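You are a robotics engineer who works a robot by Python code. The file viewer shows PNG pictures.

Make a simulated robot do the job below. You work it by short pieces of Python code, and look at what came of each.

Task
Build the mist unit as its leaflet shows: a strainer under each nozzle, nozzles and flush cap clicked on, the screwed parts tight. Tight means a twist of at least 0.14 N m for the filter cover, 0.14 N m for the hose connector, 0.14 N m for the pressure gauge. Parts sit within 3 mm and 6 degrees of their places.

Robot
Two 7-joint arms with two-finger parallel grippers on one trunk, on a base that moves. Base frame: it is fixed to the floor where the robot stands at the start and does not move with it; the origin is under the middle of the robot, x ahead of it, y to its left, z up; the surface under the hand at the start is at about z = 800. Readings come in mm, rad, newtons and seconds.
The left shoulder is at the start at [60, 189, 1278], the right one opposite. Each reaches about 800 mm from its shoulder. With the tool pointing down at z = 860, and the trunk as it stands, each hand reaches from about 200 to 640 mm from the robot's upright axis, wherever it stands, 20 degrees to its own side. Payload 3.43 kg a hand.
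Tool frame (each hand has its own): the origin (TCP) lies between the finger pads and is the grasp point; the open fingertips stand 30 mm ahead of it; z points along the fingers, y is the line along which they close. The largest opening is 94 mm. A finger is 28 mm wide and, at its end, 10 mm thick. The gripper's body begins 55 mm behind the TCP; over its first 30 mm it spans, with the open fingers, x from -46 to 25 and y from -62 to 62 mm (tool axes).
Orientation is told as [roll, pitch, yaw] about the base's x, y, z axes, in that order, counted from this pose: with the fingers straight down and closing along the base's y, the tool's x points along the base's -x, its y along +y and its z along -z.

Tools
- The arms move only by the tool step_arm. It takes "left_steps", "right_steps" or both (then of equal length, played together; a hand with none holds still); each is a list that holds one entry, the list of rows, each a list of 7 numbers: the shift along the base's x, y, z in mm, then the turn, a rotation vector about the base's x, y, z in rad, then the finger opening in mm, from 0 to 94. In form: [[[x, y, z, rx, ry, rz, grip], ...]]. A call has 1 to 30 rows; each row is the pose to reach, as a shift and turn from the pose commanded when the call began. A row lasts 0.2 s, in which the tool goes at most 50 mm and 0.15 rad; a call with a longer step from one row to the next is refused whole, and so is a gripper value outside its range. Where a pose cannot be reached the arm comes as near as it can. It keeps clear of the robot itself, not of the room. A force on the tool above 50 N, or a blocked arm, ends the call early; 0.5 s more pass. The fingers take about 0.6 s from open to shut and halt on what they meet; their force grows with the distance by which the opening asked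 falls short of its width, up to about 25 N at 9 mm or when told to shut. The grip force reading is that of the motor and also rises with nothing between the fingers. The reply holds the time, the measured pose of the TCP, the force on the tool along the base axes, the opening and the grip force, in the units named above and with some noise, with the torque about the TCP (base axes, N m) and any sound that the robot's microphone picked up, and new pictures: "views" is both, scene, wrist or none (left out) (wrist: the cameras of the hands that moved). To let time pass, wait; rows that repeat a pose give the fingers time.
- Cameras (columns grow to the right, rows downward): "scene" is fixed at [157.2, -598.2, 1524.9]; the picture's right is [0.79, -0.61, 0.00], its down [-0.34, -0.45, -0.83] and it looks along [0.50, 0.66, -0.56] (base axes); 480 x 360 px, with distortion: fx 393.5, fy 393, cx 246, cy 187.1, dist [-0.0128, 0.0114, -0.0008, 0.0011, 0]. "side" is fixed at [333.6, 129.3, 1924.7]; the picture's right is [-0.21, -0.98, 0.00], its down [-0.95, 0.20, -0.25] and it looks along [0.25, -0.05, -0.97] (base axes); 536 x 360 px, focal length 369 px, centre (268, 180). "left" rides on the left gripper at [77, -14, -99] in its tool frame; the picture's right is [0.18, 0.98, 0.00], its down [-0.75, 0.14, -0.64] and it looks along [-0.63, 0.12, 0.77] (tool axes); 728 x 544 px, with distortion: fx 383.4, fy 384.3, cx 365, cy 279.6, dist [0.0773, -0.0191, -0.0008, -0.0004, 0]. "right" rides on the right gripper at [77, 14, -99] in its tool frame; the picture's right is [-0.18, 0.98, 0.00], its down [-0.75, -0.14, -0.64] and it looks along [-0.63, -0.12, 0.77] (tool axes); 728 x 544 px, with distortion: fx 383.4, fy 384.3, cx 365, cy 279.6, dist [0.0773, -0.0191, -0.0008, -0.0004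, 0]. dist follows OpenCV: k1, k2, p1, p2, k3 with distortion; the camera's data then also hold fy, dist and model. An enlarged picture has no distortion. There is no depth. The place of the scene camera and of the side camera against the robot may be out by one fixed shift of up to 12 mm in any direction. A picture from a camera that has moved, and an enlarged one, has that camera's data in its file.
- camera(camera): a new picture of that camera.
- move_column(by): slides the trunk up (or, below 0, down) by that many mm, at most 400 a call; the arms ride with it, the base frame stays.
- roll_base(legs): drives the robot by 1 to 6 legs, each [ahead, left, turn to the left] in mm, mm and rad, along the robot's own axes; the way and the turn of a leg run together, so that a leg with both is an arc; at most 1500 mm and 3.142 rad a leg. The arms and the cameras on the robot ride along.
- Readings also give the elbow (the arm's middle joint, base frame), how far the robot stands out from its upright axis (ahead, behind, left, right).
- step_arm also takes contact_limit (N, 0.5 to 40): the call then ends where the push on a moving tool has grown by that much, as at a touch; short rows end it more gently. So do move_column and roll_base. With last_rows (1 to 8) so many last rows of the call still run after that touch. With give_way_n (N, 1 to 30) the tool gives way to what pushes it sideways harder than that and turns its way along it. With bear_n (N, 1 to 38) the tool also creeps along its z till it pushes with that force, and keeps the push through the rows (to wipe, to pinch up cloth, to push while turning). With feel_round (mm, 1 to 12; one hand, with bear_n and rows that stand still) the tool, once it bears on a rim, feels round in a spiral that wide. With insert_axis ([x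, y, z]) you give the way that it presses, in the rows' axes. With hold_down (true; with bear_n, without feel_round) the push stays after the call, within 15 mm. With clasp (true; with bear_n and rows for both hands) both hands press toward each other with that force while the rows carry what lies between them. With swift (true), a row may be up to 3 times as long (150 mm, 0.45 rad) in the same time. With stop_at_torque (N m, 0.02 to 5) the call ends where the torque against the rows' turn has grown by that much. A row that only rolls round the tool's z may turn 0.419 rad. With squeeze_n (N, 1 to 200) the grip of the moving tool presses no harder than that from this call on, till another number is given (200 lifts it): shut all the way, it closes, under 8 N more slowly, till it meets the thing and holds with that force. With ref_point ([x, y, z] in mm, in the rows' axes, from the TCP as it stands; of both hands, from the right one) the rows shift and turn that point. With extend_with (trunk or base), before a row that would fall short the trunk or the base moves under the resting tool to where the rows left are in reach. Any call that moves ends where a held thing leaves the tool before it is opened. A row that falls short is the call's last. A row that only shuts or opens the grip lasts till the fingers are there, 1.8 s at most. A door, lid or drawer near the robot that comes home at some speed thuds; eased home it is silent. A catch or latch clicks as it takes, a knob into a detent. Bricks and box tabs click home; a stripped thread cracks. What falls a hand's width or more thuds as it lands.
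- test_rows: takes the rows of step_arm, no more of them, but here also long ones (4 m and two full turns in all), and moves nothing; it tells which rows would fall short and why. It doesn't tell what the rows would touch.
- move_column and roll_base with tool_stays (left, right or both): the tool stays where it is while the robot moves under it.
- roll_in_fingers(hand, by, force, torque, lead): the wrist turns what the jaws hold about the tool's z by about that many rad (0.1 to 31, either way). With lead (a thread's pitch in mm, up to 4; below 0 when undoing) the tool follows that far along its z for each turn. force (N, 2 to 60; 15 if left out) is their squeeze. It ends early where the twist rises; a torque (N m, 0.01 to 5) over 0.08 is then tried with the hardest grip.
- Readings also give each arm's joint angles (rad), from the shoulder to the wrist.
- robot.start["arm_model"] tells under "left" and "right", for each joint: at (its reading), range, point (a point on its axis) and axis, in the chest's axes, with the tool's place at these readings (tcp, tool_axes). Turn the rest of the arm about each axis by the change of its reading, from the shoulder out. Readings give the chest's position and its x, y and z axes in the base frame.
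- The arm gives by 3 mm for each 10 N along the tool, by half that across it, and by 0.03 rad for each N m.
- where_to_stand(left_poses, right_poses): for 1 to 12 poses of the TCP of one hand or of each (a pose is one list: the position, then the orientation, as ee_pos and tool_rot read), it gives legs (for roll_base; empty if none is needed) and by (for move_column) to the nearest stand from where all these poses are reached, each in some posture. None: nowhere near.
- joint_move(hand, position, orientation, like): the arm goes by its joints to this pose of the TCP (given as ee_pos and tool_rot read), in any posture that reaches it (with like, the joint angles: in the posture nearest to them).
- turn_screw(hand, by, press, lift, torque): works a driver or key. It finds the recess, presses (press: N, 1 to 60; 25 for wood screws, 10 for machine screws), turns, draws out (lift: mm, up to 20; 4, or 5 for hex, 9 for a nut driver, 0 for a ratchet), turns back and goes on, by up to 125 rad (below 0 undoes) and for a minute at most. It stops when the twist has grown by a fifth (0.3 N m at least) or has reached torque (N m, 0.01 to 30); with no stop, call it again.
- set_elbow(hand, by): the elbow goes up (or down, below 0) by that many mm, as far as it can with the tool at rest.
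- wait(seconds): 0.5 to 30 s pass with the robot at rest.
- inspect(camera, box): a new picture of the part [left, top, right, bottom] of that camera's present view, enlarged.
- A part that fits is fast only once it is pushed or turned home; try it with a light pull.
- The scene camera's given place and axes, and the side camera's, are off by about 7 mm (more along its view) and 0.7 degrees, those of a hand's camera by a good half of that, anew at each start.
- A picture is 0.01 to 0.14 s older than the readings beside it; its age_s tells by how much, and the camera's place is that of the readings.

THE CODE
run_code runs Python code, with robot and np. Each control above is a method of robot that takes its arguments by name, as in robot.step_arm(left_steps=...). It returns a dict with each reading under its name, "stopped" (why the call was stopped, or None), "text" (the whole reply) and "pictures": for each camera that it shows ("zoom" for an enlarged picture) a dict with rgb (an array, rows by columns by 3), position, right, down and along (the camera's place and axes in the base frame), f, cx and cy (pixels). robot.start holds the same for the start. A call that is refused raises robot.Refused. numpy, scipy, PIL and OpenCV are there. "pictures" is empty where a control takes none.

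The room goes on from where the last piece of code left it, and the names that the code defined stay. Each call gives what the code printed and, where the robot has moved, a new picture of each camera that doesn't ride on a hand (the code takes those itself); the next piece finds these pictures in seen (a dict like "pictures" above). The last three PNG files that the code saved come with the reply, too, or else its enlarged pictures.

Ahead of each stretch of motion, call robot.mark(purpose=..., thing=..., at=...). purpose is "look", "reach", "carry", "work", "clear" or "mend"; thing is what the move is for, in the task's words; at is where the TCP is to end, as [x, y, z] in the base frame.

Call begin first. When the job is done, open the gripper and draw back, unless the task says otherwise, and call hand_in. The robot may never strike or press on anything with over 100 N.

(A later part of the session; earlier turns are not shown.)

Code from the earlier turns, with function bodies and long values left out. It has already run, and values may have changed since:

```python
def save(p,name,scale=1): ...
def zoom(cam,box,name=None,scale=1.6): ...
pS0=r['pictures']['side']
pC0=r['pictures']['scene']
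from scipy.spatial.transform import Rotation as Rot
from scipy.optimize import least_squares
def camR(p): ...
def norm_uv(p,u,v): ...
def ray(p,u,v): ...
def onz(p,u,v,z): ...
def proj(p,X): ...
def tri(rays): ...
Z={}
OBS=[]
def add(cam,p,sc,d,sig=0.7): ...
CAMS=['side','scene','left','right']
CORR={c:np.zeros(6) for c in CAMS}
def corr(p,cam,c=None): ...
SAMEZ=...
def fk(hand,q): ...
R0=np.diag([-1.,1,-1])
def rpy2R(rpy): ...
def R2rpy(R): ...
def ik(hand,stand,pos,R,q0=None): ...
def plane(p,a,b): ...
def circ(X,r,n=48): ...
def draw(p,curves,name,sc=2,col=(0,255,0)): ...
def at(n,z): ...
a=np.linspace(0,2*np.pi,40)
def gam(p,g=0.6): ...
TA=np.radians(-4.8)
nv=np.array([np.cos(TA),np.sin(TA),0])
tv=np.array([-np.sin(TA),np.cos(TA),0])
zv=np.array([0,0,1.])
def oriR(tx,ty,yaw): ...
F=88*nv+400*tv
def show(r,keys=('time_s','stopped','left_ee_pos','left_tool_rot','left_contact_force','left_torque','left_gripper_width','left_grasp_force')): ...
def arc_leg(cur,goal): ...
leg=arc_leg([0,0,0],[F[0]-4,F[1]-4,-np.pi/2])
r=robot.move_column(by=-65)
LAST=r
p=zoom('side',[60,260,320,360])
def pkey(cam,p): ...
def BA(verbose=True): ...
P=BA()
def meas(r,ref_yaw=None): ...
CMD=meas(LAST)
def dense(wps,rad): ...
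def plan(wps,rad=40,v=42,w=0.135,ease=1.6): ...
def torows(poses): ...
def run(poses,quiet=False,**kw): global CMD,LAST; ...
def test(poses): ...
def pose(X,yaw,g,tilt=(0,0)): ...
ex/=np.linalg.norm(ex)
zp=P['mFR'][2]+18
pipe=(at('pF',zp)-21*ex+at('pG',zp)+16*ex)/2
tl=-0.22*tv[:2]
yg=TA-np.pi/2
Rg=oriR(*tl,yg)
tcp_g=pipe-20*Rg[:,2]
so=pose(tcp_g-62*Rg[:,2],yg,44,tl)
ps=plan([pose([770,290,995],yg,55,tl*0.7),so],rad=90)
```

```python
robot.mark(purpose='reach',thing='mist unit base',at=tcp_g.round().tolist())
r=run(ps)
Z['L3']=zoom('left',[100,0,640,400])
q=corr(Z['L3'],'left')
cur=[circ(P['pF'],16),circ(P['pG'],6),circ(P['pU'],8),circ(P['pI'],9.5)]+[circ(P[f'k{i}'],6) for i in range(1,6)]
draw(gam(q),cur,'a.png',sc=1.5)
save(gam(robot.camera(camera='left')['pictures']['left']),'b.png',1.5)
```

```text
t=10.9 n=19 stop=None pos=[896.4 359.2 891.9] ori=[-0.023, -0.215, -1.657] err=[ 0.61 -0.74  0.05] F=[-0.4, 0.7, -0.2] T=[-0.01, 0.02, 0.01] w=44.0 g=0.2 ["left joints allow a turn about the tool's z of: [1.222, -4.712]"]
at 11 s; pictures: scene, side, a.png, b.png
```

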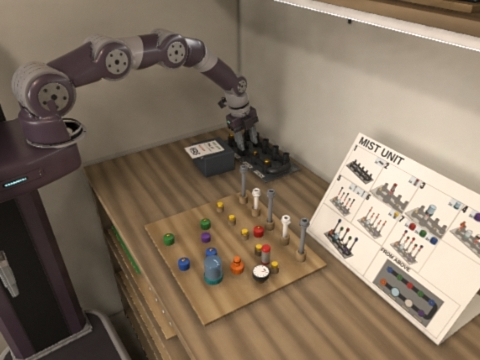

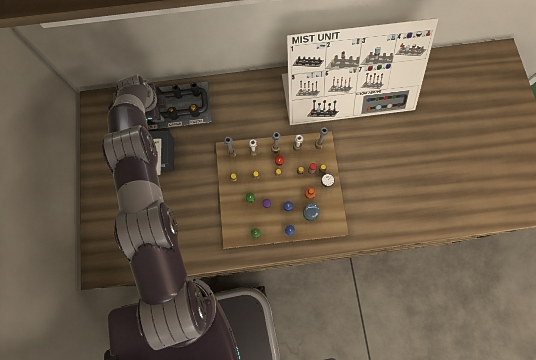

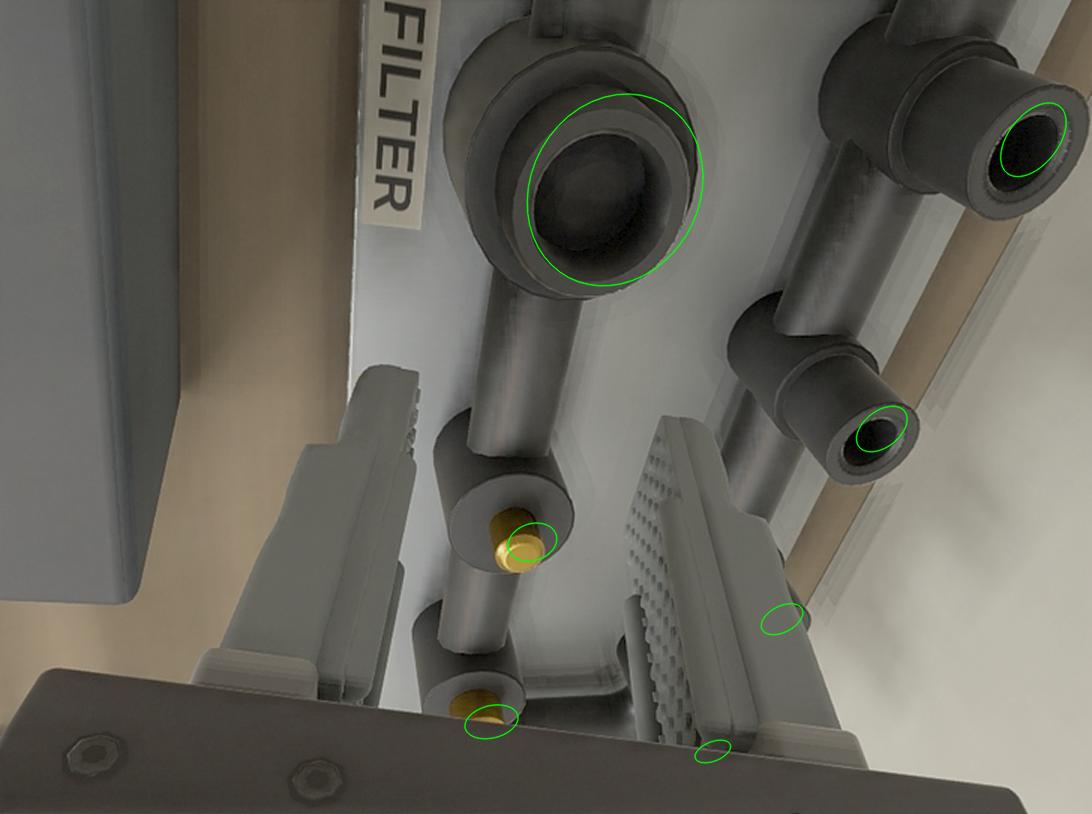

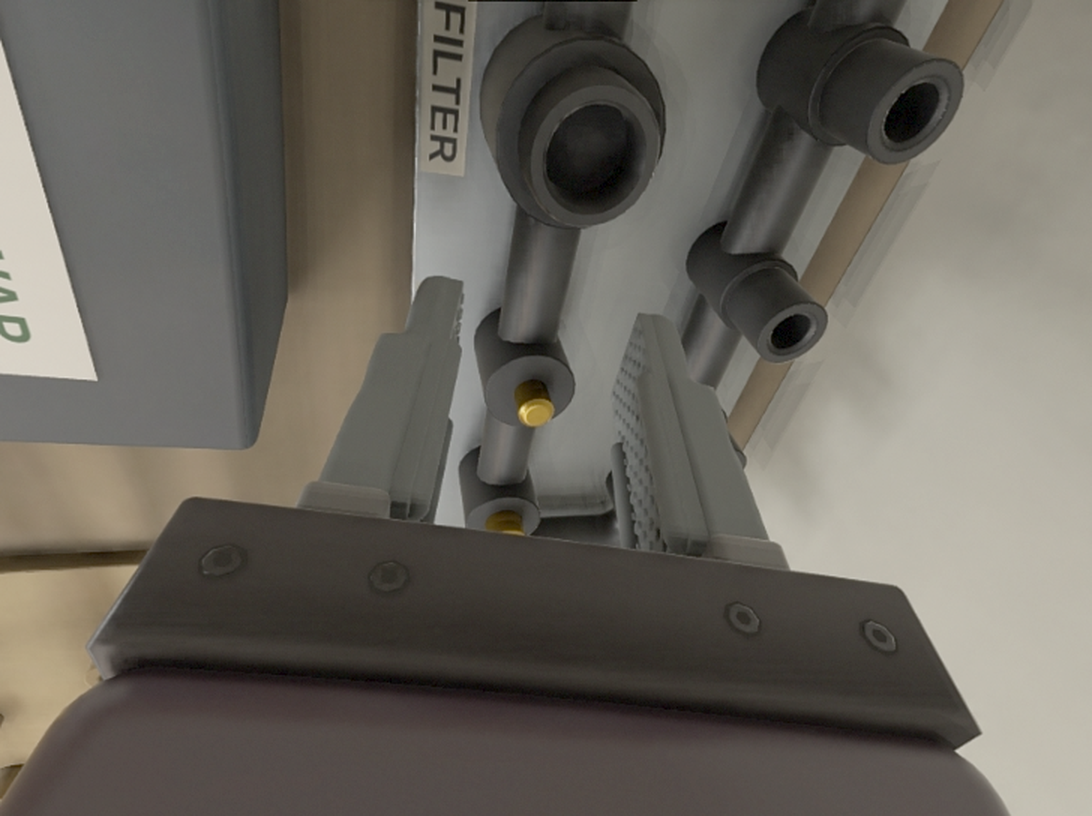

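```python
from scipy.ndimage import map_coordinates, gaussian_filter
def fitcirc(p,X0,r0,win=(10,5,3),fixr=False,arc=None,n=72,sig=0.8,pol=0):
    """horizontal circle at height X0[2]; returns centre, radius, inlier share"""
    im=np.array(p['rgb']).astype(float); im=255*(im/255.)**0.7
    im=np.stack([gaussian_filter(im[...,c],sig) for c in range(3)],-1)
    X=np.array(X0,float); r=r0
    a=np.linspace(0,2*np.pi,n,endpoint=False) if arc is None else np.linspace(arc[0],arc[1],n)
    U=np.stack([np.cos(a),np.sin(a),0*a],1)
    for w in win:
        uv=proj(p,X+r*U); tg=proj(p,X+r*(U+1e-3*np.cross(zv,U)))-uv; tg/=np.linalg.norm(tg,axis=1)[:,None]
        nm=np.stack([tg[:,1],-tg[:,0]],1); nm*=np.sign(np.sum(nm*(uv-proj(p,X)),1))[:,None]
        t=np.arange(-w,w+.01,.25); S=uv[:,None]+t[None,:,None]*nm[:,None]
        V=np.stack([map_coordinates(im[...,c],[S[...,1],S[...,0]],order=1,mode='nearest') for c in range(3)],-1)
        dV=np.gradient(V,axis=1); g=np.linalg.norm(dV,axis=2)
        if pol: g=g*(np.sign(dV.sum(2))==pol)
        j=np.argmax(g*np.exp(-.5*(t/(1.2*w))**2),1); E=uv+t[j][:,None]*nm; wt=np.minimum(1,g[np.arange(n),j]/max(np.median(g.max(1)),1e-6))
        f=lambda x:wt*np.sum((proj(p,np.array([x[0],x[1],X[2]])+(r if fixr else x[2])*U)-E)*nm,1)
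        so_=least_squares(f,[X[0],X[1],r],loss='cauchy',f_scale=0.7); X[:2]=so_.x[:2]
        if not fixr: r=so_.x[2]
    return X,r,float(np.mean(abs(so_.fun)<1))
cur=[];d={}
for nme,(u,v),r0 in [('pF',(601,200),16),('pG',(521,553),5.5),('k2',(1028,151),11),('k3',(873,440),11)]:
    X,rr,sh_=fitcirc(q,onz(q,u/1.5,v/1.5,P[nme][2]),r0,win=(5,3,2)); print(nme,X,rr,sh_); cur.append(circ(X,rr)); d[nme]=proj(q,X)[0]
add('left',Z['L3'],1,d,1.0)
draw(gam(q),cur,'a.png',sc=1.5)
# fingertip corners, tool frame
CAMT=dict(position=np.array([77,-14,-99.]))
def tool_of(p,r):  # raw camera pose in tool frame
    R=rpy2R(r['left_tool_rot']); return R.T@(np.array(p['position'])-np.array(r['left_ee_pos'])),R.T@camR(p)
ct,Rt=tool_of(Z['L3'],LAST); print(ct,Rt.T)
def intool(p):
    q=dict(p); q['position']=ct; q['right'],q['down'],q['along']=Rt.T; return q
FO=[(Z['L3'],1.5,(665,418),1,22),(Z['L3'],1.5,(626,533),-1,22),(Z['L3'],1.5,(418,372),1,-22),(Z['L1'],1.5,(606,423),1,-47),(Z['L1'],1.5,(609,578),-1,-47),(Z['L2'],1.5,(480,534),1,47),(Z['L2'],1.5,(419,661),-1,47)]
for p_,sc,(u,v),sx,y in FO:
    print(sx,y,onz(intool(p_),u/sc,v/sc,30),onz(corr(intool(p_),'left'),u/sc,v/sc,30))
```

```text
pF [915.09 399.22 840.78] 16.13153065077548 0.75
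pG [907.77 317.54 839.16] 6.066681136459838 0.9444444444444444
k2 [991.38 412.84 847.79] 11.332575539248314 1.0
k3 [985.81 351.13 847.79] 11.238795968543084 0.9583333333333334
[ 77.82 -14.12 -98.32] [[ 0.18  0.98 -0.  ]
 [-0.75  0.14 -0.64]
 [-0.63  0.12  0.77]]
1 22 [ 9.9  22.77 30.  ] [14.99 20.27 30.  ]
-1 22 [-17.02  22.47  30.  ] [-11.41  20.01  30.  ]
1 -22 [ 10.95 -22.13  30.  ] [ 15.9  -23.81  30.  ]
1 -47 [ 11.31 -45.97  30.  ] [ 16.2  -47.24  30.  ]
-1 -47 [-14.99 -46.07  30.  ] [ -9.61 -47.29  30.  ]
1 47 [ 9.96 46.54 30.  ] [15.11 43.58 30.  ]
-1 47 [-15.21  45.84  30.  ] [-9.56 42.91 30.  ]
at 11 s; pictures: a.png
```

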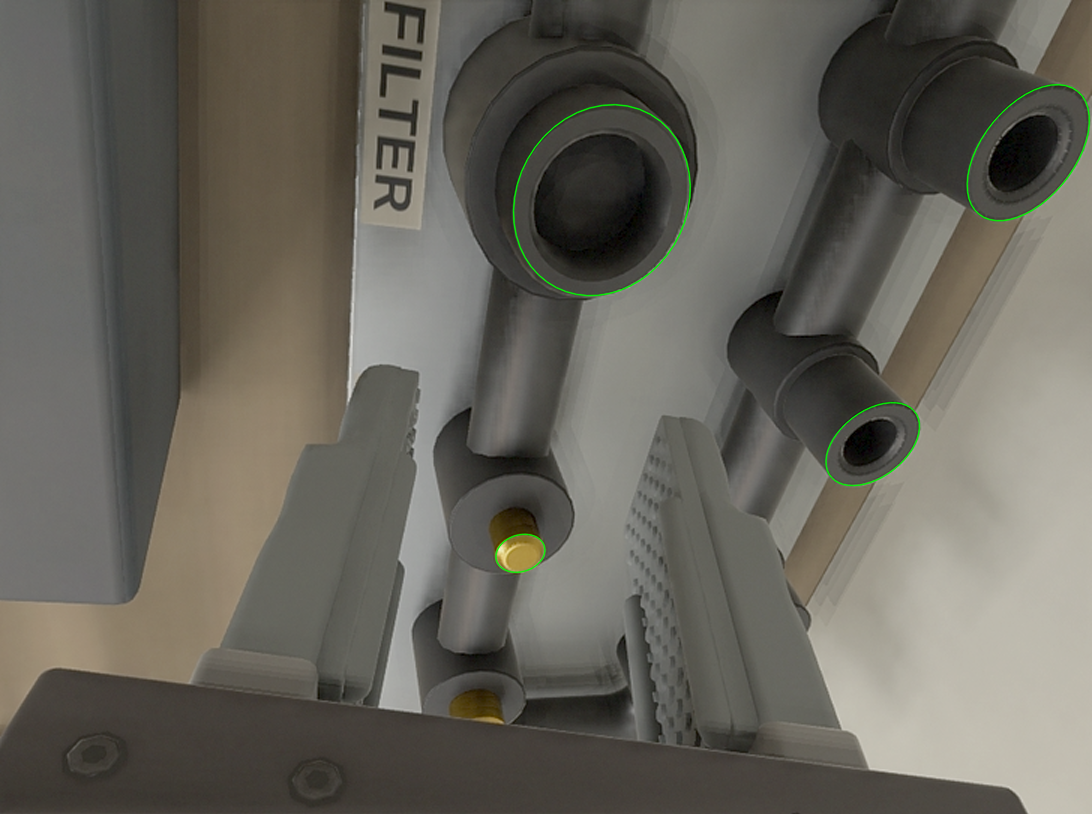

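```python
ct=np.array([77,-14,-99.])
Rt=camR(dict(right=[0.1848,0.9828,0],down=[-0.7533,0.1416,-0.6423],along=[-0.6312,0.1187,0.7665]))
def fingres(c):
    X=[onz(corr(intool(p_),'left',c),(u+.5)/sc-.5,(v+.5)/sc-.5,30) for p_,sc,(u,v),sx,y in FO]
    return np.array([(X[0][0]+X[1][0])/2/0.9,(X[3][0]+X[4][0])/2/0.9,(X[5][0]+X[6][0])/2/0.9,(X[0][1]+X[2][1])/2/.4,(X[3][1]+X[5][1])/2/.5,(X[4][1]+X[6][1])/2/.5,(X[5][1]-X[3][1]-94)/2,(X[0][1]-X[2][1]-44)/1.5])
import inspect as _i
EXTRA=[lambda C,X,ix:fingres(C[2])]
def BA(verbose=True):
    names=sorted({o[2] for o in OBS}); 
    names=[n for n in names if len({pkey(o[0],o[1]) for o in OBS if o[2]==n})>1]
    ob=[o for o in OBS if o[2] in names]; X0=[]
    for n in names: X0.append(tri([ray(corr(o[1],o[0]),o[3],o[4]) for o in ob if o[2]==n])[0])
    ix={n:i for i,n in enumerate(names)}
    groups={}
    for o in ob: groups.setdefault(id(o[1]),[]).append(o)
    pk=sorted({pkey(o[0],o[1]) for o in ob if o[0] in('left','right')}); N=3*len(names)
    G=[(g[0][0],g[0][1],[ix[o[2]] for o in g],np.array([o[3:5] for o in g]),np.array([[o[5]] for o in g])) for g in groups.values()]
    G=[g+((pk.index(pkey(g[0],g[1])) if g[0] in('left','right') else -1),) for g in G]
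    def res(x):
        C=x[:24].reshape(4,6); X=x[24:24+N].reshape(-1,3); D=x[24+N:].reshape(-1,6); out=[]
        for cam,p,ii,uv,sg,k in G:
            c=C[CAMS.index(cam)]
            if k>=0: c=c+D[k]
            out.append(((proj(corr(p,cam,c),X[ii])-uv)/sg).ravel())
        for i,c in enumerate(CAMS):
            out.append(C[i,:3]/(np.array([6,6,9]) if i<2 else 2.5)); out.append(C[i,3:]/(0.008 if i<2 else 0.0045))
        out.append((D/np.array([.6,.6,.6,.0012,.0012,.0012])).ravel())
        for g in SAMEZ:
            g=[n for n in g if n in ix]
            if len(g)>1: z=X[[ix[n] for n in g],2]; out.append((z-z.mean())/0.2)
        for e in EXTRA: out.append(e(C,X,ix))
        return np.concatenate(out)
    sol=least_squares(res,np.concatenate([np.concatenate([CORR[c] for c in CAMS]),np.ravel(X0),np.zeros(6*len(pk))]),loss='soft_l1',x_scale='jac',max_nfev=30)
    for i,c in enumerate(CAMS): CORR[c]=sol.x[6*i:6*i+6]
    Pn={n:sol.x[24+3*i:27+3*i] for n,i in ix.items()}
    if verbose:
        print('rms',np.sqrt(np.mean(sol.fun**2)),'max',abs(sol.fun).max())
        sd=np.sqrt(np.diag(np.linalg.pinv(sol.jac.T@sol.jac)))
        for i,c in enumerate(CAMS): print(c,CORR[c][:3],np.degrees(CORR[c][3:]),'sd',sd[6*i:6*i+3],np.degrees(sd[6*i+3:6*i+6]))
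        print('pt sd',sd[24:27]); print('D',sol.x[24+N:].reshape(-1,6)*[1,1,1,1000,1000,1000]); print('fing',fingres(CORR['left']))
    return Pn
P=BA()
for k in ('bFL','bFR','filter','r1','r5','pF','pG','k3','mFR'): print(k,P[k])
print(np.linalg.norm(P['r1']-P['r5'])/4,np.linalg.norm(P['k1']-P['k5'])/4)
ex=(P['k1']-P['k5']);ex[2]=0;ex/=np.linalg.norm(ex); zp=P['mFR'][2]+17
pipe=(at('pF',zp)-21*ex+at('pG',zp)+15*ex)/2; print('pipe',pipe,np.degrees(np.arctan2(ex[1],ex[0]))-90)
q=corr(Z['L3'],'left'); CM=corr(Z['CM'],'scene'); ey=np.array([ex[1],-ex[0],0])
cur=[pipe+t*ex+np.outer(9.5*np.cos(a),ey)+np.outer(9.5*np.sin(a),zv) for t in(-14,14)]+[circ(at('pF',zp-17),19),circ(at('pF',zp+13),21.5),circ(at('pG',zp-17),14.5),circ(at('pG',zp+13),16)]
draw(gam(q),cur,'a.png',sc=1.5); draw(gam(CM),cur,'b.png')
```

```text
rms 0.5552711364050349 max 3.785104943642637
side [ 0.64  0.28 -0.59] [ 0.3  -0.05  0.3 ] sd [3.51 3.6  2.49] [0.18 0.17 0.1 ]
scene [5.5  8.72 2.6 ] [-0.26  0.04  0.2 ] sd [2.54 2.74 2.39] [0.1  0.12 0.12]
left [ 0.7  -2.59 -3.4 ] [ 0.05 -0.02 -0.26] sd [0.47 0.71 1.75] [0.15 0.13 0.11]
right [-0.57  2.6  -5.38] [-0.08  0.14 -0.05] sd [1.64 1.94 2.01] [0.23 0.21 0.14]
pt sd [1.01 1.1  2.05]
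D [[-0.18 -0.22 -0.57  0.56  0.44 -0.21]
 [-0.78  0.13  0.07 -0.41 -1.53  0.28]
 [-0.05 -0.37  0.16  0.14  0.02 -0.39]
 [-0.03  0.11 -0.13 -0.1   0.15 -0.07]]
fing [-0.69  0.36  0.65 -0.11 -0.33 -0.8  -0.26  0.91]
bFL [448.61 243.56 801.26]
bFR [ 406.7  -134.05  801.26]
filter [625.98 -73.59 852.58]
r1 [736.36 160.43 926.59]
r5 [ 704.75 -118.14  926.56]
pF [914.8  400.83 847.1 ]
pG [907.92 320.89 845.56]
k3 [983.03 354.87 854.88]
mFR [860.66 204.82 800.52]
70.08897573026016 60.175650512783704
pipe [911.12 357.87 817.52] -4.606104645326283
at 11 s; pictures: a.png, b.png
```

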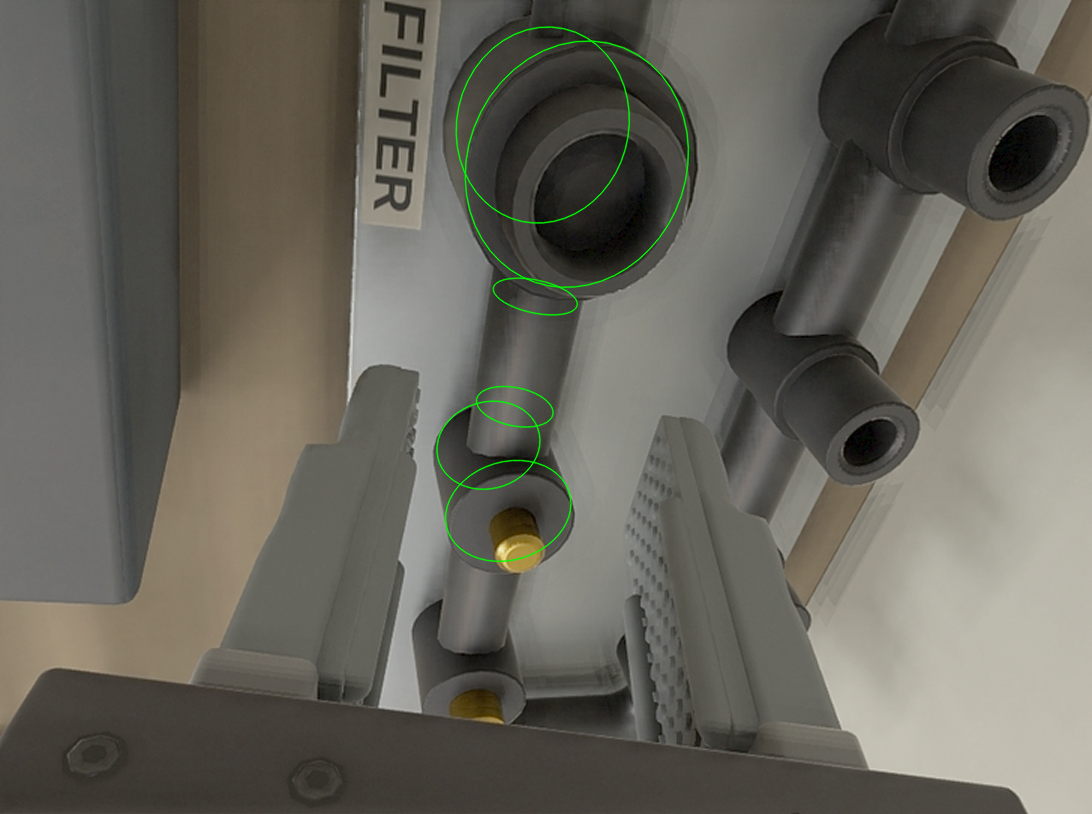

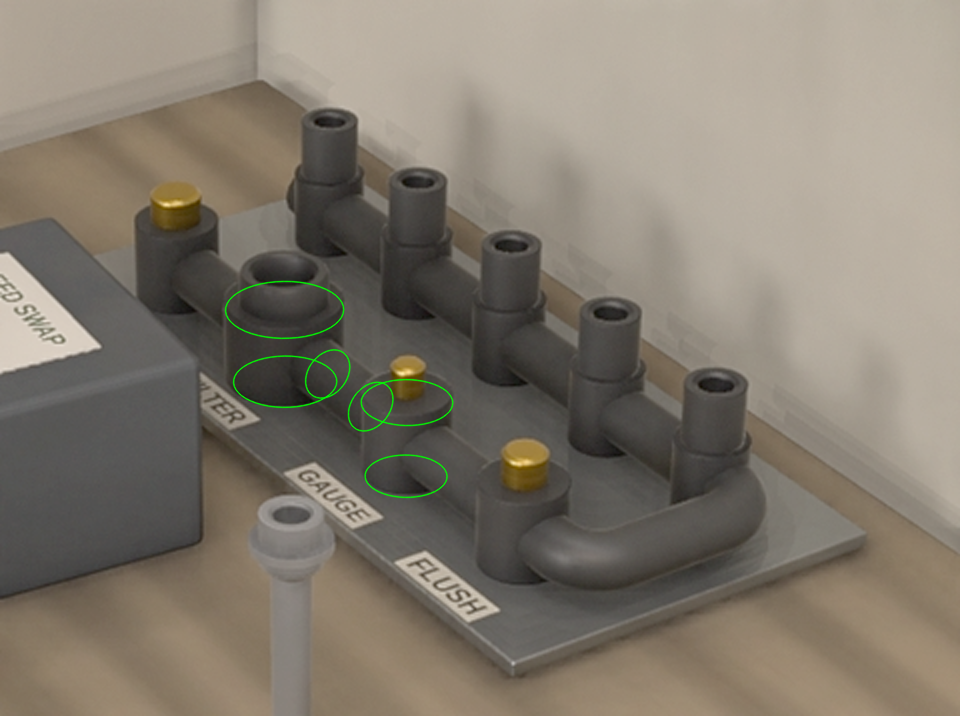

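```python
pipe=np.array([911.4,357.6,819.0]); tcp_g=pipe-22*Rg[:,2]
robot.mark(purpose='reach',thing='mist unit base',at=tcp_g.round().tolist())
g=pose(tcp_g,yg,34,tl)
ps=plan([pose(tcp_g-25*Rg[:,2],yg,34,tl),g],rad=10,v=22); gc=g.copy(); gc[6]=0
r=run(np.vstack([ps,gc]))
save(gam(robot.camera(camera='left')['pictures']['left']),'a.png',1.3)
if 14<r['left_gripper_width']<24:
    robot.mark(purpose='carry',thing='mist unit base',at=(tcp_g+[0,0,20]).round().tolist())
    r=run([gc+[0,0,dz,0,0,0,0] for dz in (3,7,12,17,20)],contact_limit=22)
    save(gam(robot.camera(camera='left')['pictures']['left']),'b.png',1.3)
    save(gam(zoom('scene',[205,105,320,190])),'c.png',2)
```

```text
t=12.6 n=5 stop=None pos=[904.3 360.5 842.6] ori=[-0.023, -0.22, -1.653] err=[-2.32  2.5   2.13] F=[-4.6, 0.7, 7.2] T=[0.0, 0.11, 0.2] w=20.8 g=24.5 ["left joints allow a turn about the tool's z of: [1.222, -4.712]"]
t=14.0 n=5 stop=None pos=[907.5 360.4 852.1] ori=[-0.016, -0.218, -1.649] err=[ 0.88  2.4  -8.37] F=[2.2, 2.8, -16.2] T=[0.04, -0.05, 0.28] w=20.9 g=25.0 ["left joints allow a turn about the tool's z of: [1.222, -4.712]"]
at 14 s; pictures: scene, side, a.png, b.png, c.png
```

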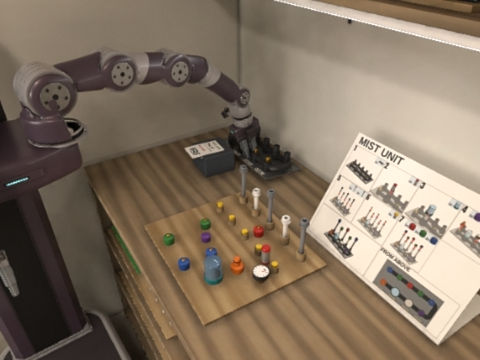

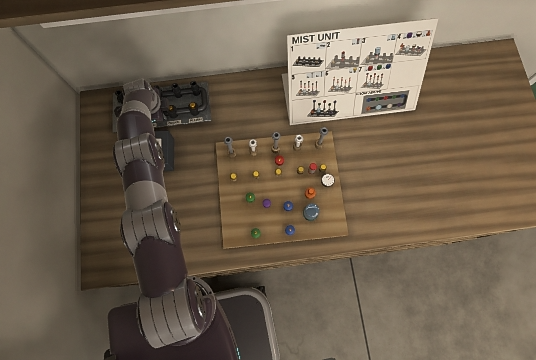

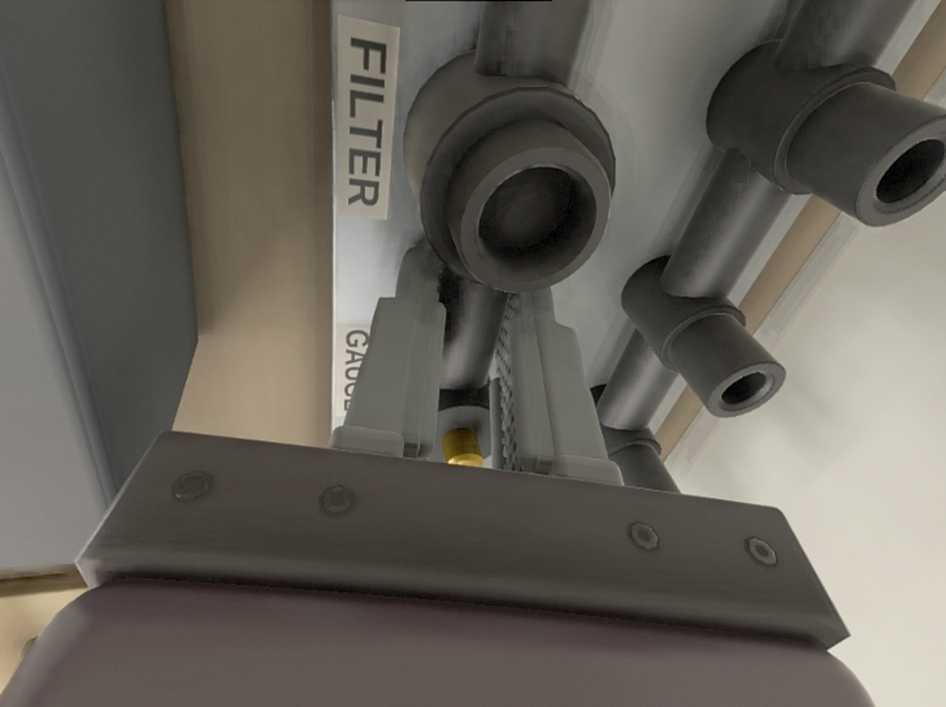

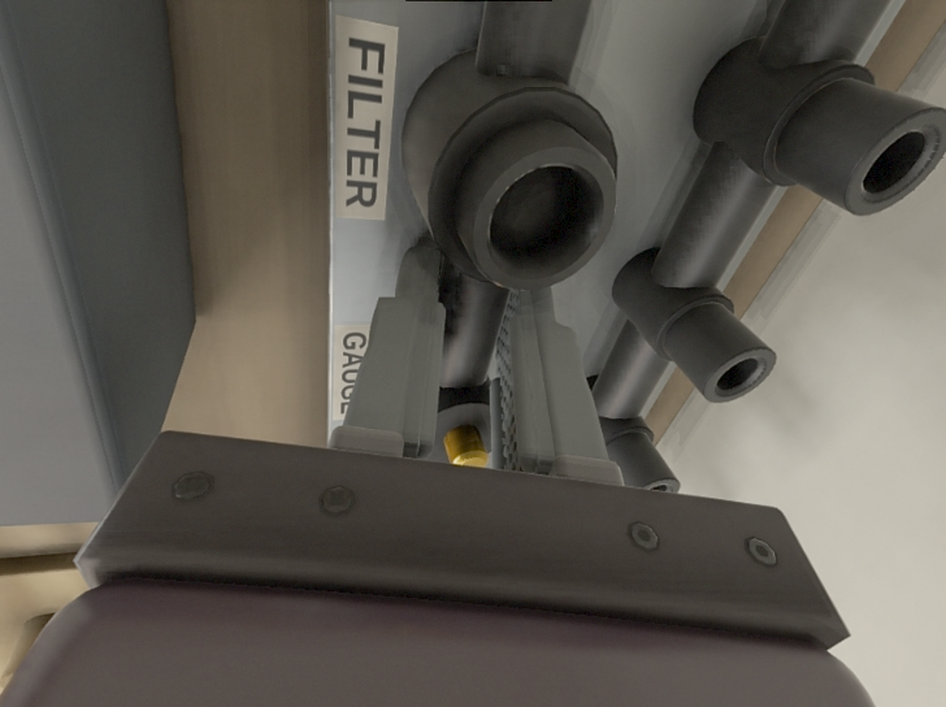

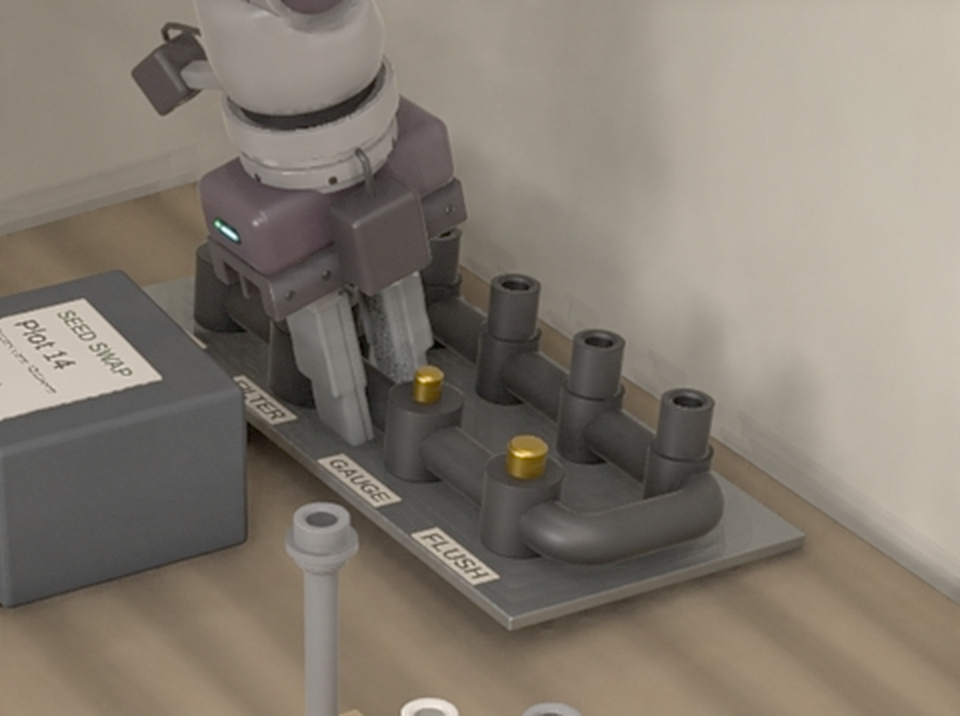

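```python
pc=corr(zoom('scene',[215,115,310,187]),'scene'); psd=corr(zoom('side',[105,72,220,145]),'side')
cur=[circ(P['pG'],6),circ(P['pU'],8)]+[circ(P[f'k{i}'],11) for i in range(3,6)]+[np.array([P['mFR']+320*ex,P['mFR'],P['mBR'],P['mBR']+320*ex])]
draw(gam(pc),cur,'a.png');draw(gam(psd),cur,'b.png')
print(LAST['text'])
```

```text
time_s: 14.0
left_ee_pos: [907.5, 360.4, 852.1]
left_tool_rot: [0.219, 0.001, -1.649]
left_contact_force: [2.2, 2.8, -16.2]
left_torque: [0.04, -0.05, 0.28]
left_gripper_width: 20.9
left_grasp_force: 25.0
left_joint angles: [1.672, 1.492, 0.051, 0.688, 0.058, 0.691, -1.777]
left_elbow: [626.8, 340.4, 1195.8]
right_ee_pos: [65.1, 34.0, 995.0]
right_tool_rot: [-0.002, 0.001, -1.585]
right_contact_force: [0.3, 0.5, 1.0]
right_torque: [-0.01, 0.01, 0.04]
right_gripper_width: 94.1
right_grasp_force: 0.1
right_joint angles: [-0.438, 0.365, 0.449, 2.002, 0.007, 0.326, 0.431]
right_elbow: [9.6, 143.6, 1446.2]
left joints allow a turn about the tool's z of: [1.222, -4.712]
trunk travel left (down, up): [-785.0, 205.0]
robot x, y, heading: [116.2, 379.8, -1.583]
stands out: [397.0, 238.0, 824.0, 271.0]
chest position: [125.6, 378.6, 1212.9]
chest axes: [[-0.014, -0.9999, 0.0001], [0.9999, -0.014, -0.0049], [0.0049, 0.0, 1.0]]
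at 14 s; pictures: a.png, b.png
```

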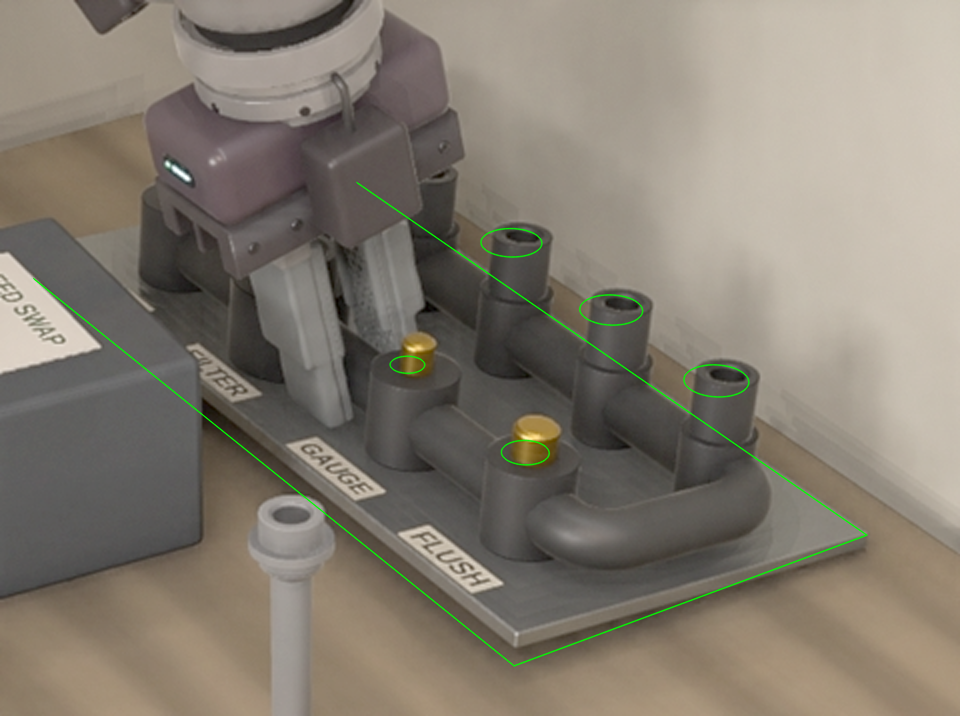

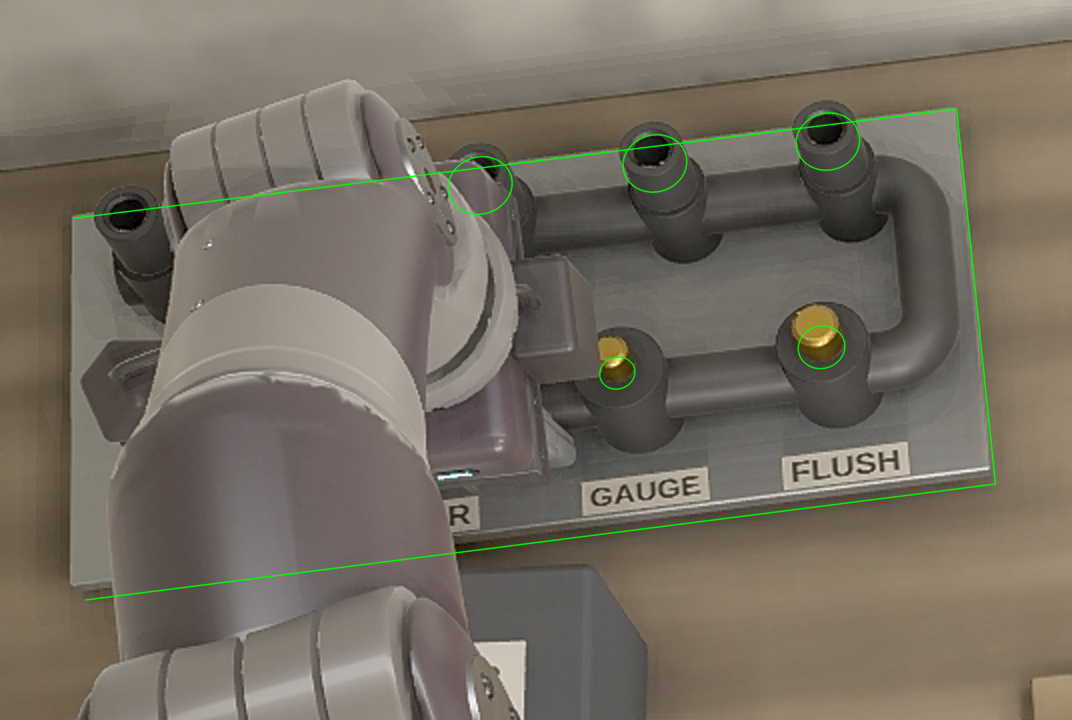

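```python
Sc=corr(pS0,'side');Cc=corr(pC0,'scene'); s=2.2
def nt(X): return np.array([X@nv,X@tv,X[2]])
def xyz(n,t,z): return n*nv+t*tv+z*zv
print('leaf top',nt(tri([ray(Sc,633/s-.27,77/s-.27),ray(Cc,791/s-.27,292/s-.27)])[0]),'leaf foot',nt(P['leaf']),'leaf back',nt(onz(Sc,620/s,163/s,798)))
for k in ('bBL','bBR','bFL','r1','r3','r5','mFR','mBR','pI','pF','pG','pU','k1','k5'): print(k,nt(P[k]))
pbx=corr(zoom('side',[100,110,200,190]),'side'); pcx=corr(zoom('scene',[170,115,270,190]),'scene')
for nm,a_,b_ in [('BR',(704,186),(615,347)),('FR',(695,486),(336,415)),('BL',(357,200),(473,210))]:
    print(nm,nt(tri([ray(pbx,a_[0]/2,a_[1]/2),ray(pcx,b_[0]/2,b_[1]/2)])[0]))
print('table front',[nt(onz(Sc,u/s,v/s,798)) for u,v in [(178,637),(560,592),(1170,500)]],'back',nt(onz(Sc,176/s,200/s,798)))
n1,d1=plane(Sc,(93,57),(590,2));n2,d2=plane(Cc,(607,3),(1056,107))
print('LED',nt(np.linalg.solve([n1,n2,[0,1,0]],[d1,d2,150])))
h=TA-np.pi/2
for bn in (95,105):
  Bc=xyz(bn,290,0)
  for cz in (1213,1260,1300):
    out={}
    for nm,X,pit in [('k1lo',xyz(882,350,940),.17),('k1hi',xyz(882,350,1045),.17),('k1hi.22',xyz(882,350,1045),.22),('k5hi',xyz(876,110,1045),.17),('pI',xyz(812,345,865),0),('pIhi',xyz(812,345,960),0),('r5',at('r5',1000),.17)]:
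        q_,e,pts=ik('left',(Bc[0],Bc[1],h,cz),X,oriR(*(-pit*tv[:2]),TA),np.array([1.6,1.3,0.1,0.5,0,0.9,0]))
        out[nm]=(float(round(e,1)),nt(pts[3])[[0,2]].round().tolist(),nt(pts[5])[[0,2]].round().tolist())
    print(bn,cz,out)
```

```text
leaf top [ 946.97   21.34 1058.25] leaf foot [796.91  22.48 794.46] leaf back [984.86  22.09 798.  ]
bBL [765.43 270.21 801.29]
bBR [ 753.86 -109.41  801.35]
bFL [426.66 280.24 801.26]
r1 [720.36 221.48 926.59]
r3 [716.21  81.37 926.59]
r5 [712.17 -58.75 926.56]
mFR [840.5  276.12 800.52]
mBR [989.46 276.34 800.5 ]
pI [877.31 551.27 845.09]
pF [878.05 475.97 847.1 ]
pG [877.89 395.74 845.56]
pU [878.56 325.79 844.77]
k1 [949.82 556.47 854.83]
k5 [950.64 315.77 854.82]
BR [797.63 402.88 867.7 ]
FR [691.22 412.16 869.11]
BL [807.8  520.8  867.65]
table front [array([363.37, 706.21, 798.  ]), array([353.61, 194.64, 798.  ]), array([ 364.33, -658.89,  798.  ])] back [1013.28  707.2   798.  ]
LED [ 812.52  218.76 1351.82]
95 1213 {'k1lo': (0.1, [596.0, 1235.0], [847.0, 1142.0]), 'k1hi': (14.6, [577.0, 1325.0], [831.0, 1242.0]), 'k1hi.22': (3.3, [578.0, 1322.0], [834.0, 1244.0]), 'k5hi': (11.0, [576.0, 1329.0], [829.0, 1244.0]), 'pI': (0.0, [587.0, 1216.0], [812.0, 1070.0]), 'pIhi': (0.0, [580.0, 1299.0], [812.0, 1165.0]), 'r5': (0.0, [498.0, 1360.0], [678.0, 1202.0])}
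95 1260 {'k1lo': (0.3, [596.0, 1235.0], [847.0, 1142.0]), 'k1hi': (5.9, [589.0, 1335.0], [841.0, 1246.0]), 'k1hi.22': (0.0, [583.0, 1327.0], [837.0, 1245.0]), 'k5hi': (2.0, [588.0, 1338.0], [839.0, 1247.0]), 'pI': (0.0, [587.0, 1215.0], [812.0, 1070.0]), 'pIhi': (0.0, [583.0, 1305.0], [812.0, 1165.0]), 'r5': (0.0, [508.0, 1376.0], [678.0, 1202.0])}
95 1300 {'k1lo': (4.9, [590.0, 1233.0], [842.0, 1143.0]), 'k1hi': (1.2, [595.0, 1339.0], [846.0, 1247.0]), 'k1hi.22': (0.0, [588.0, 1340.0], [837.0, 1245.0]), 'k5hi': (0.0, [591.0, 1340.0], [841.0, 1247.0]), 'pI': (0.0, [580.0, 1204.0], [812.0, 1070.0]), 'pIhi': (0.0, [587.0, 1311.0], [812.0, 1165.0]), 'r5': (0.0, [515.0, 1385.0], [678.0, 1202.0])}
105 1213 {'k1lo': (0.0, [599.0, 1241.0], [847.0, 1142.0]), 'k1hi': (8.9, [585.0, 1331.0], [838.0, 1244.0]), 'k1hi.22': (0.0, [583.0, 1325.0], [837.0, 1245.0]), 'k5hi': (5.3, [584.0, 1335.0], [836.0, 1245.0]), 'pI': (0.0, [595.0, 1228.0], [812.0, 1070.0]), 'pIhi': (0.0, [582.0, 1303.0], [812.0, 1165.0]), 'r5': (0.0, [503.0, 1365.0], [678.0, 1202.0])}
105 1260 {'k1lo': (0.0, [601.0, 1247.0], [847.0, 1142.0]), 'k1hi': (0.0, [597.0, 1340.0], [847.0, 1247.0]), 'k1hi.22': (0.0, [588.0, 1341.0], [837.0, 1245.0]), 'k5hi': (0.0, [591.0, 1340.0], [841.0, 1247.0]), 'pI': (0.0, [595.0, 1229.0], [812.0, 1070.0]), 'pIhi': (0.0, [590.0, 1315.0], [812.0, 1165.0]), 'r5': (0.0, [513.0, 1381.0], [678.0, 1202.0])}
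105 1300 {'k1lo': (0.0, [599.0, 1241.0], [847.0, 1142.0]), 'k1hi': (0.0, [598.0, 1342.0], [847.0, 1247.0]), 'k1hi.22': (0.0, [593.0, 1354.0], [837.0, 1245.0]), 'k5hi': (0.0, [595.0, 1351.0], [841.0, 1247.0]), 'pI': (0.0, [591.0, 1222.0], [812.0, 1070.0]), 'pIhi': (0.0, [594.0, 1322.0], [812.0, 1165.0]), 'r5': (0.0, [520.0, 1390.0], [678.0, 1202.0])}
at 14 s; pictures: 068_zoom.png, 069_zoom.png
```

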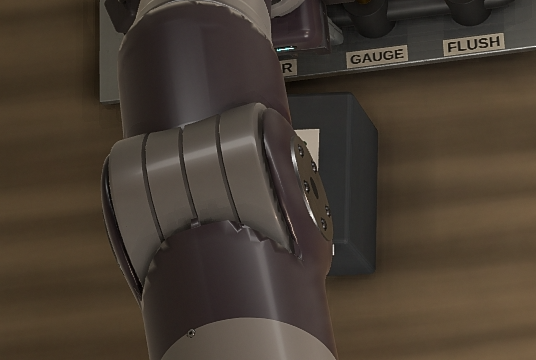

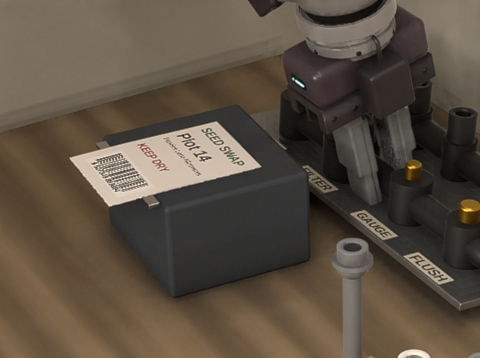

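```python
p1=zoom('scene',[260,0,480,110]); save(gam(p1),'a.png',2)
p2=zoom('side',[0,0,300,70]); save(gam(p2),'b.png',2)
```

```text
at 14 s; pictures: a.png, b.png
```

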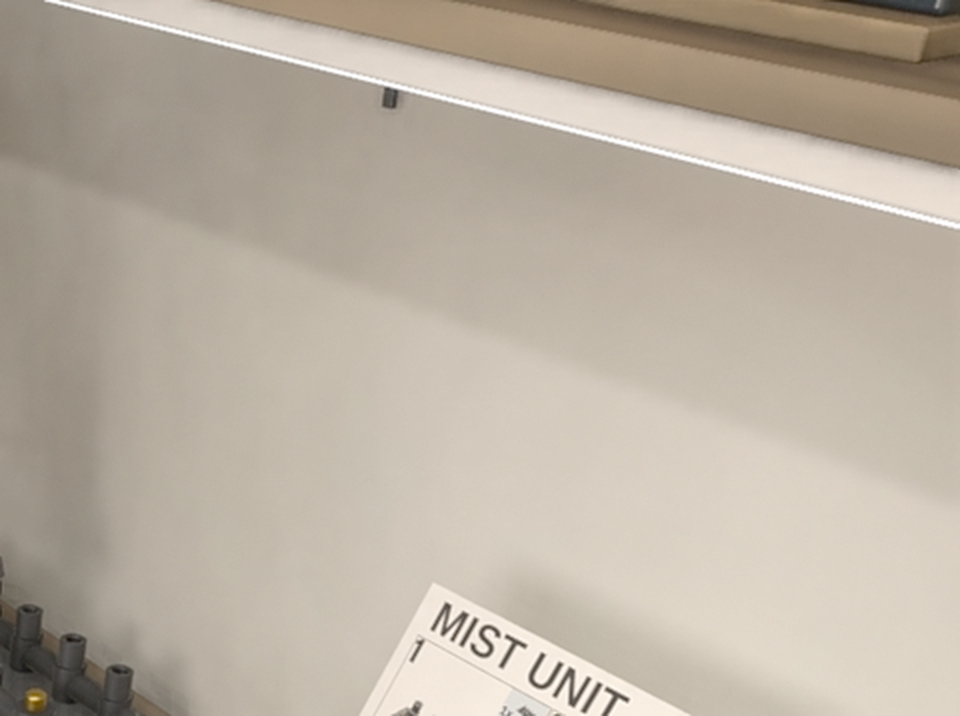

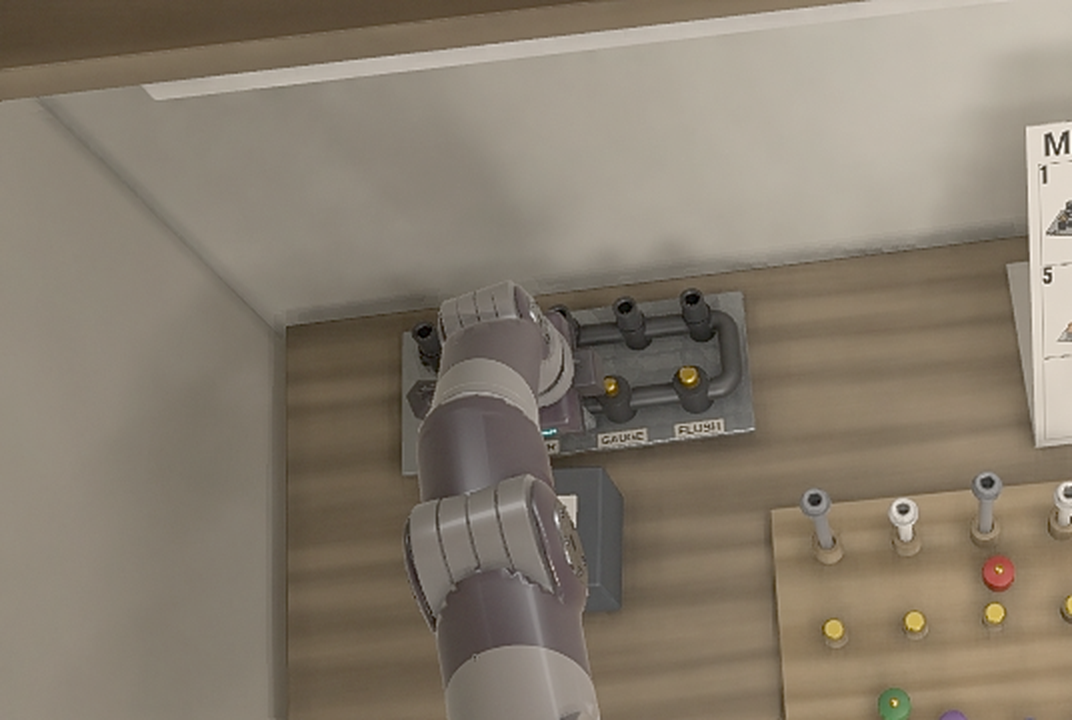

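```python
s=2
q1=corr(p1,'scene');q2=corr(p2,'side')
for nm,a1,b1,a2,b2 in [('lamp bottom',(46,1),(959,229),(156,101),(1035,0)),('shelf bottom',(215,1),(959,168),(0,101),(862,0)),('shelf top',(585,1),(959,97),(0,70),(580,0))]:
    n1,d1=plane(q1,a1,b1);n2,d2=plane(q2,a2,b2)
    print(nm,[nt(np.linalg.solve([n1,n2,tv],[d1,d2,t])) for t in (100,350)])
g0=CMD.copy()
def sh(n,t,z=0,dyaw=0,base=None):
    p=(g0 if base is None else base).copy(); p[:3]+=n*nv+t*tv+z*zv; p[5]+=dyaw; return p
robot.mark(purpose='carry',thing='mist unit base',at=sh(-66,-205)[:3].round().tolist())
ps=plan([sh(-4,-60)],v=8,ease=1.5)
r=run(ps,contact_limit=18)
pc=corr(zoom('scene',[205,110,320,196]),'scene'); psd=corr(zoom('side',[105,60,300,190]),'side')
save(gam(pc),'a.png',2);save(gam(psd),'b.png',2)
save(gam(robot.camera(camera='left')['pictures']['left']),'c.png',1.3)
```

```text
lamp bottom [array([ 805.58,  100.  , 1355.3 ]), array([ 805.12,  350.  , 1355.68])]
shelf bottom [array([ 800.8 ,  100.  , 1374.73]), array([ 799.18,  350.  , 1375.51])]
shelf top [array([ 780.86,  100.  , 1419.09]), array([ 762.7 ,  350.  , 1436.65])]
t=17.1 n=10 stop=None pos=[894.9 301.3 857.2] ori=[-0.018, -0.212, -1.638] err=[-2.71  2.75 -3.27] F=[-0.1, 5.6, -16.1] T=[-0.04, 0.1, 0.7] w=20.9 g=25.1 ["left joints allow a turn about the tool's z of: [1.222, -4.538]"]
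at 17 s; pictures: scene, side, a.png, b.png, c.png
```

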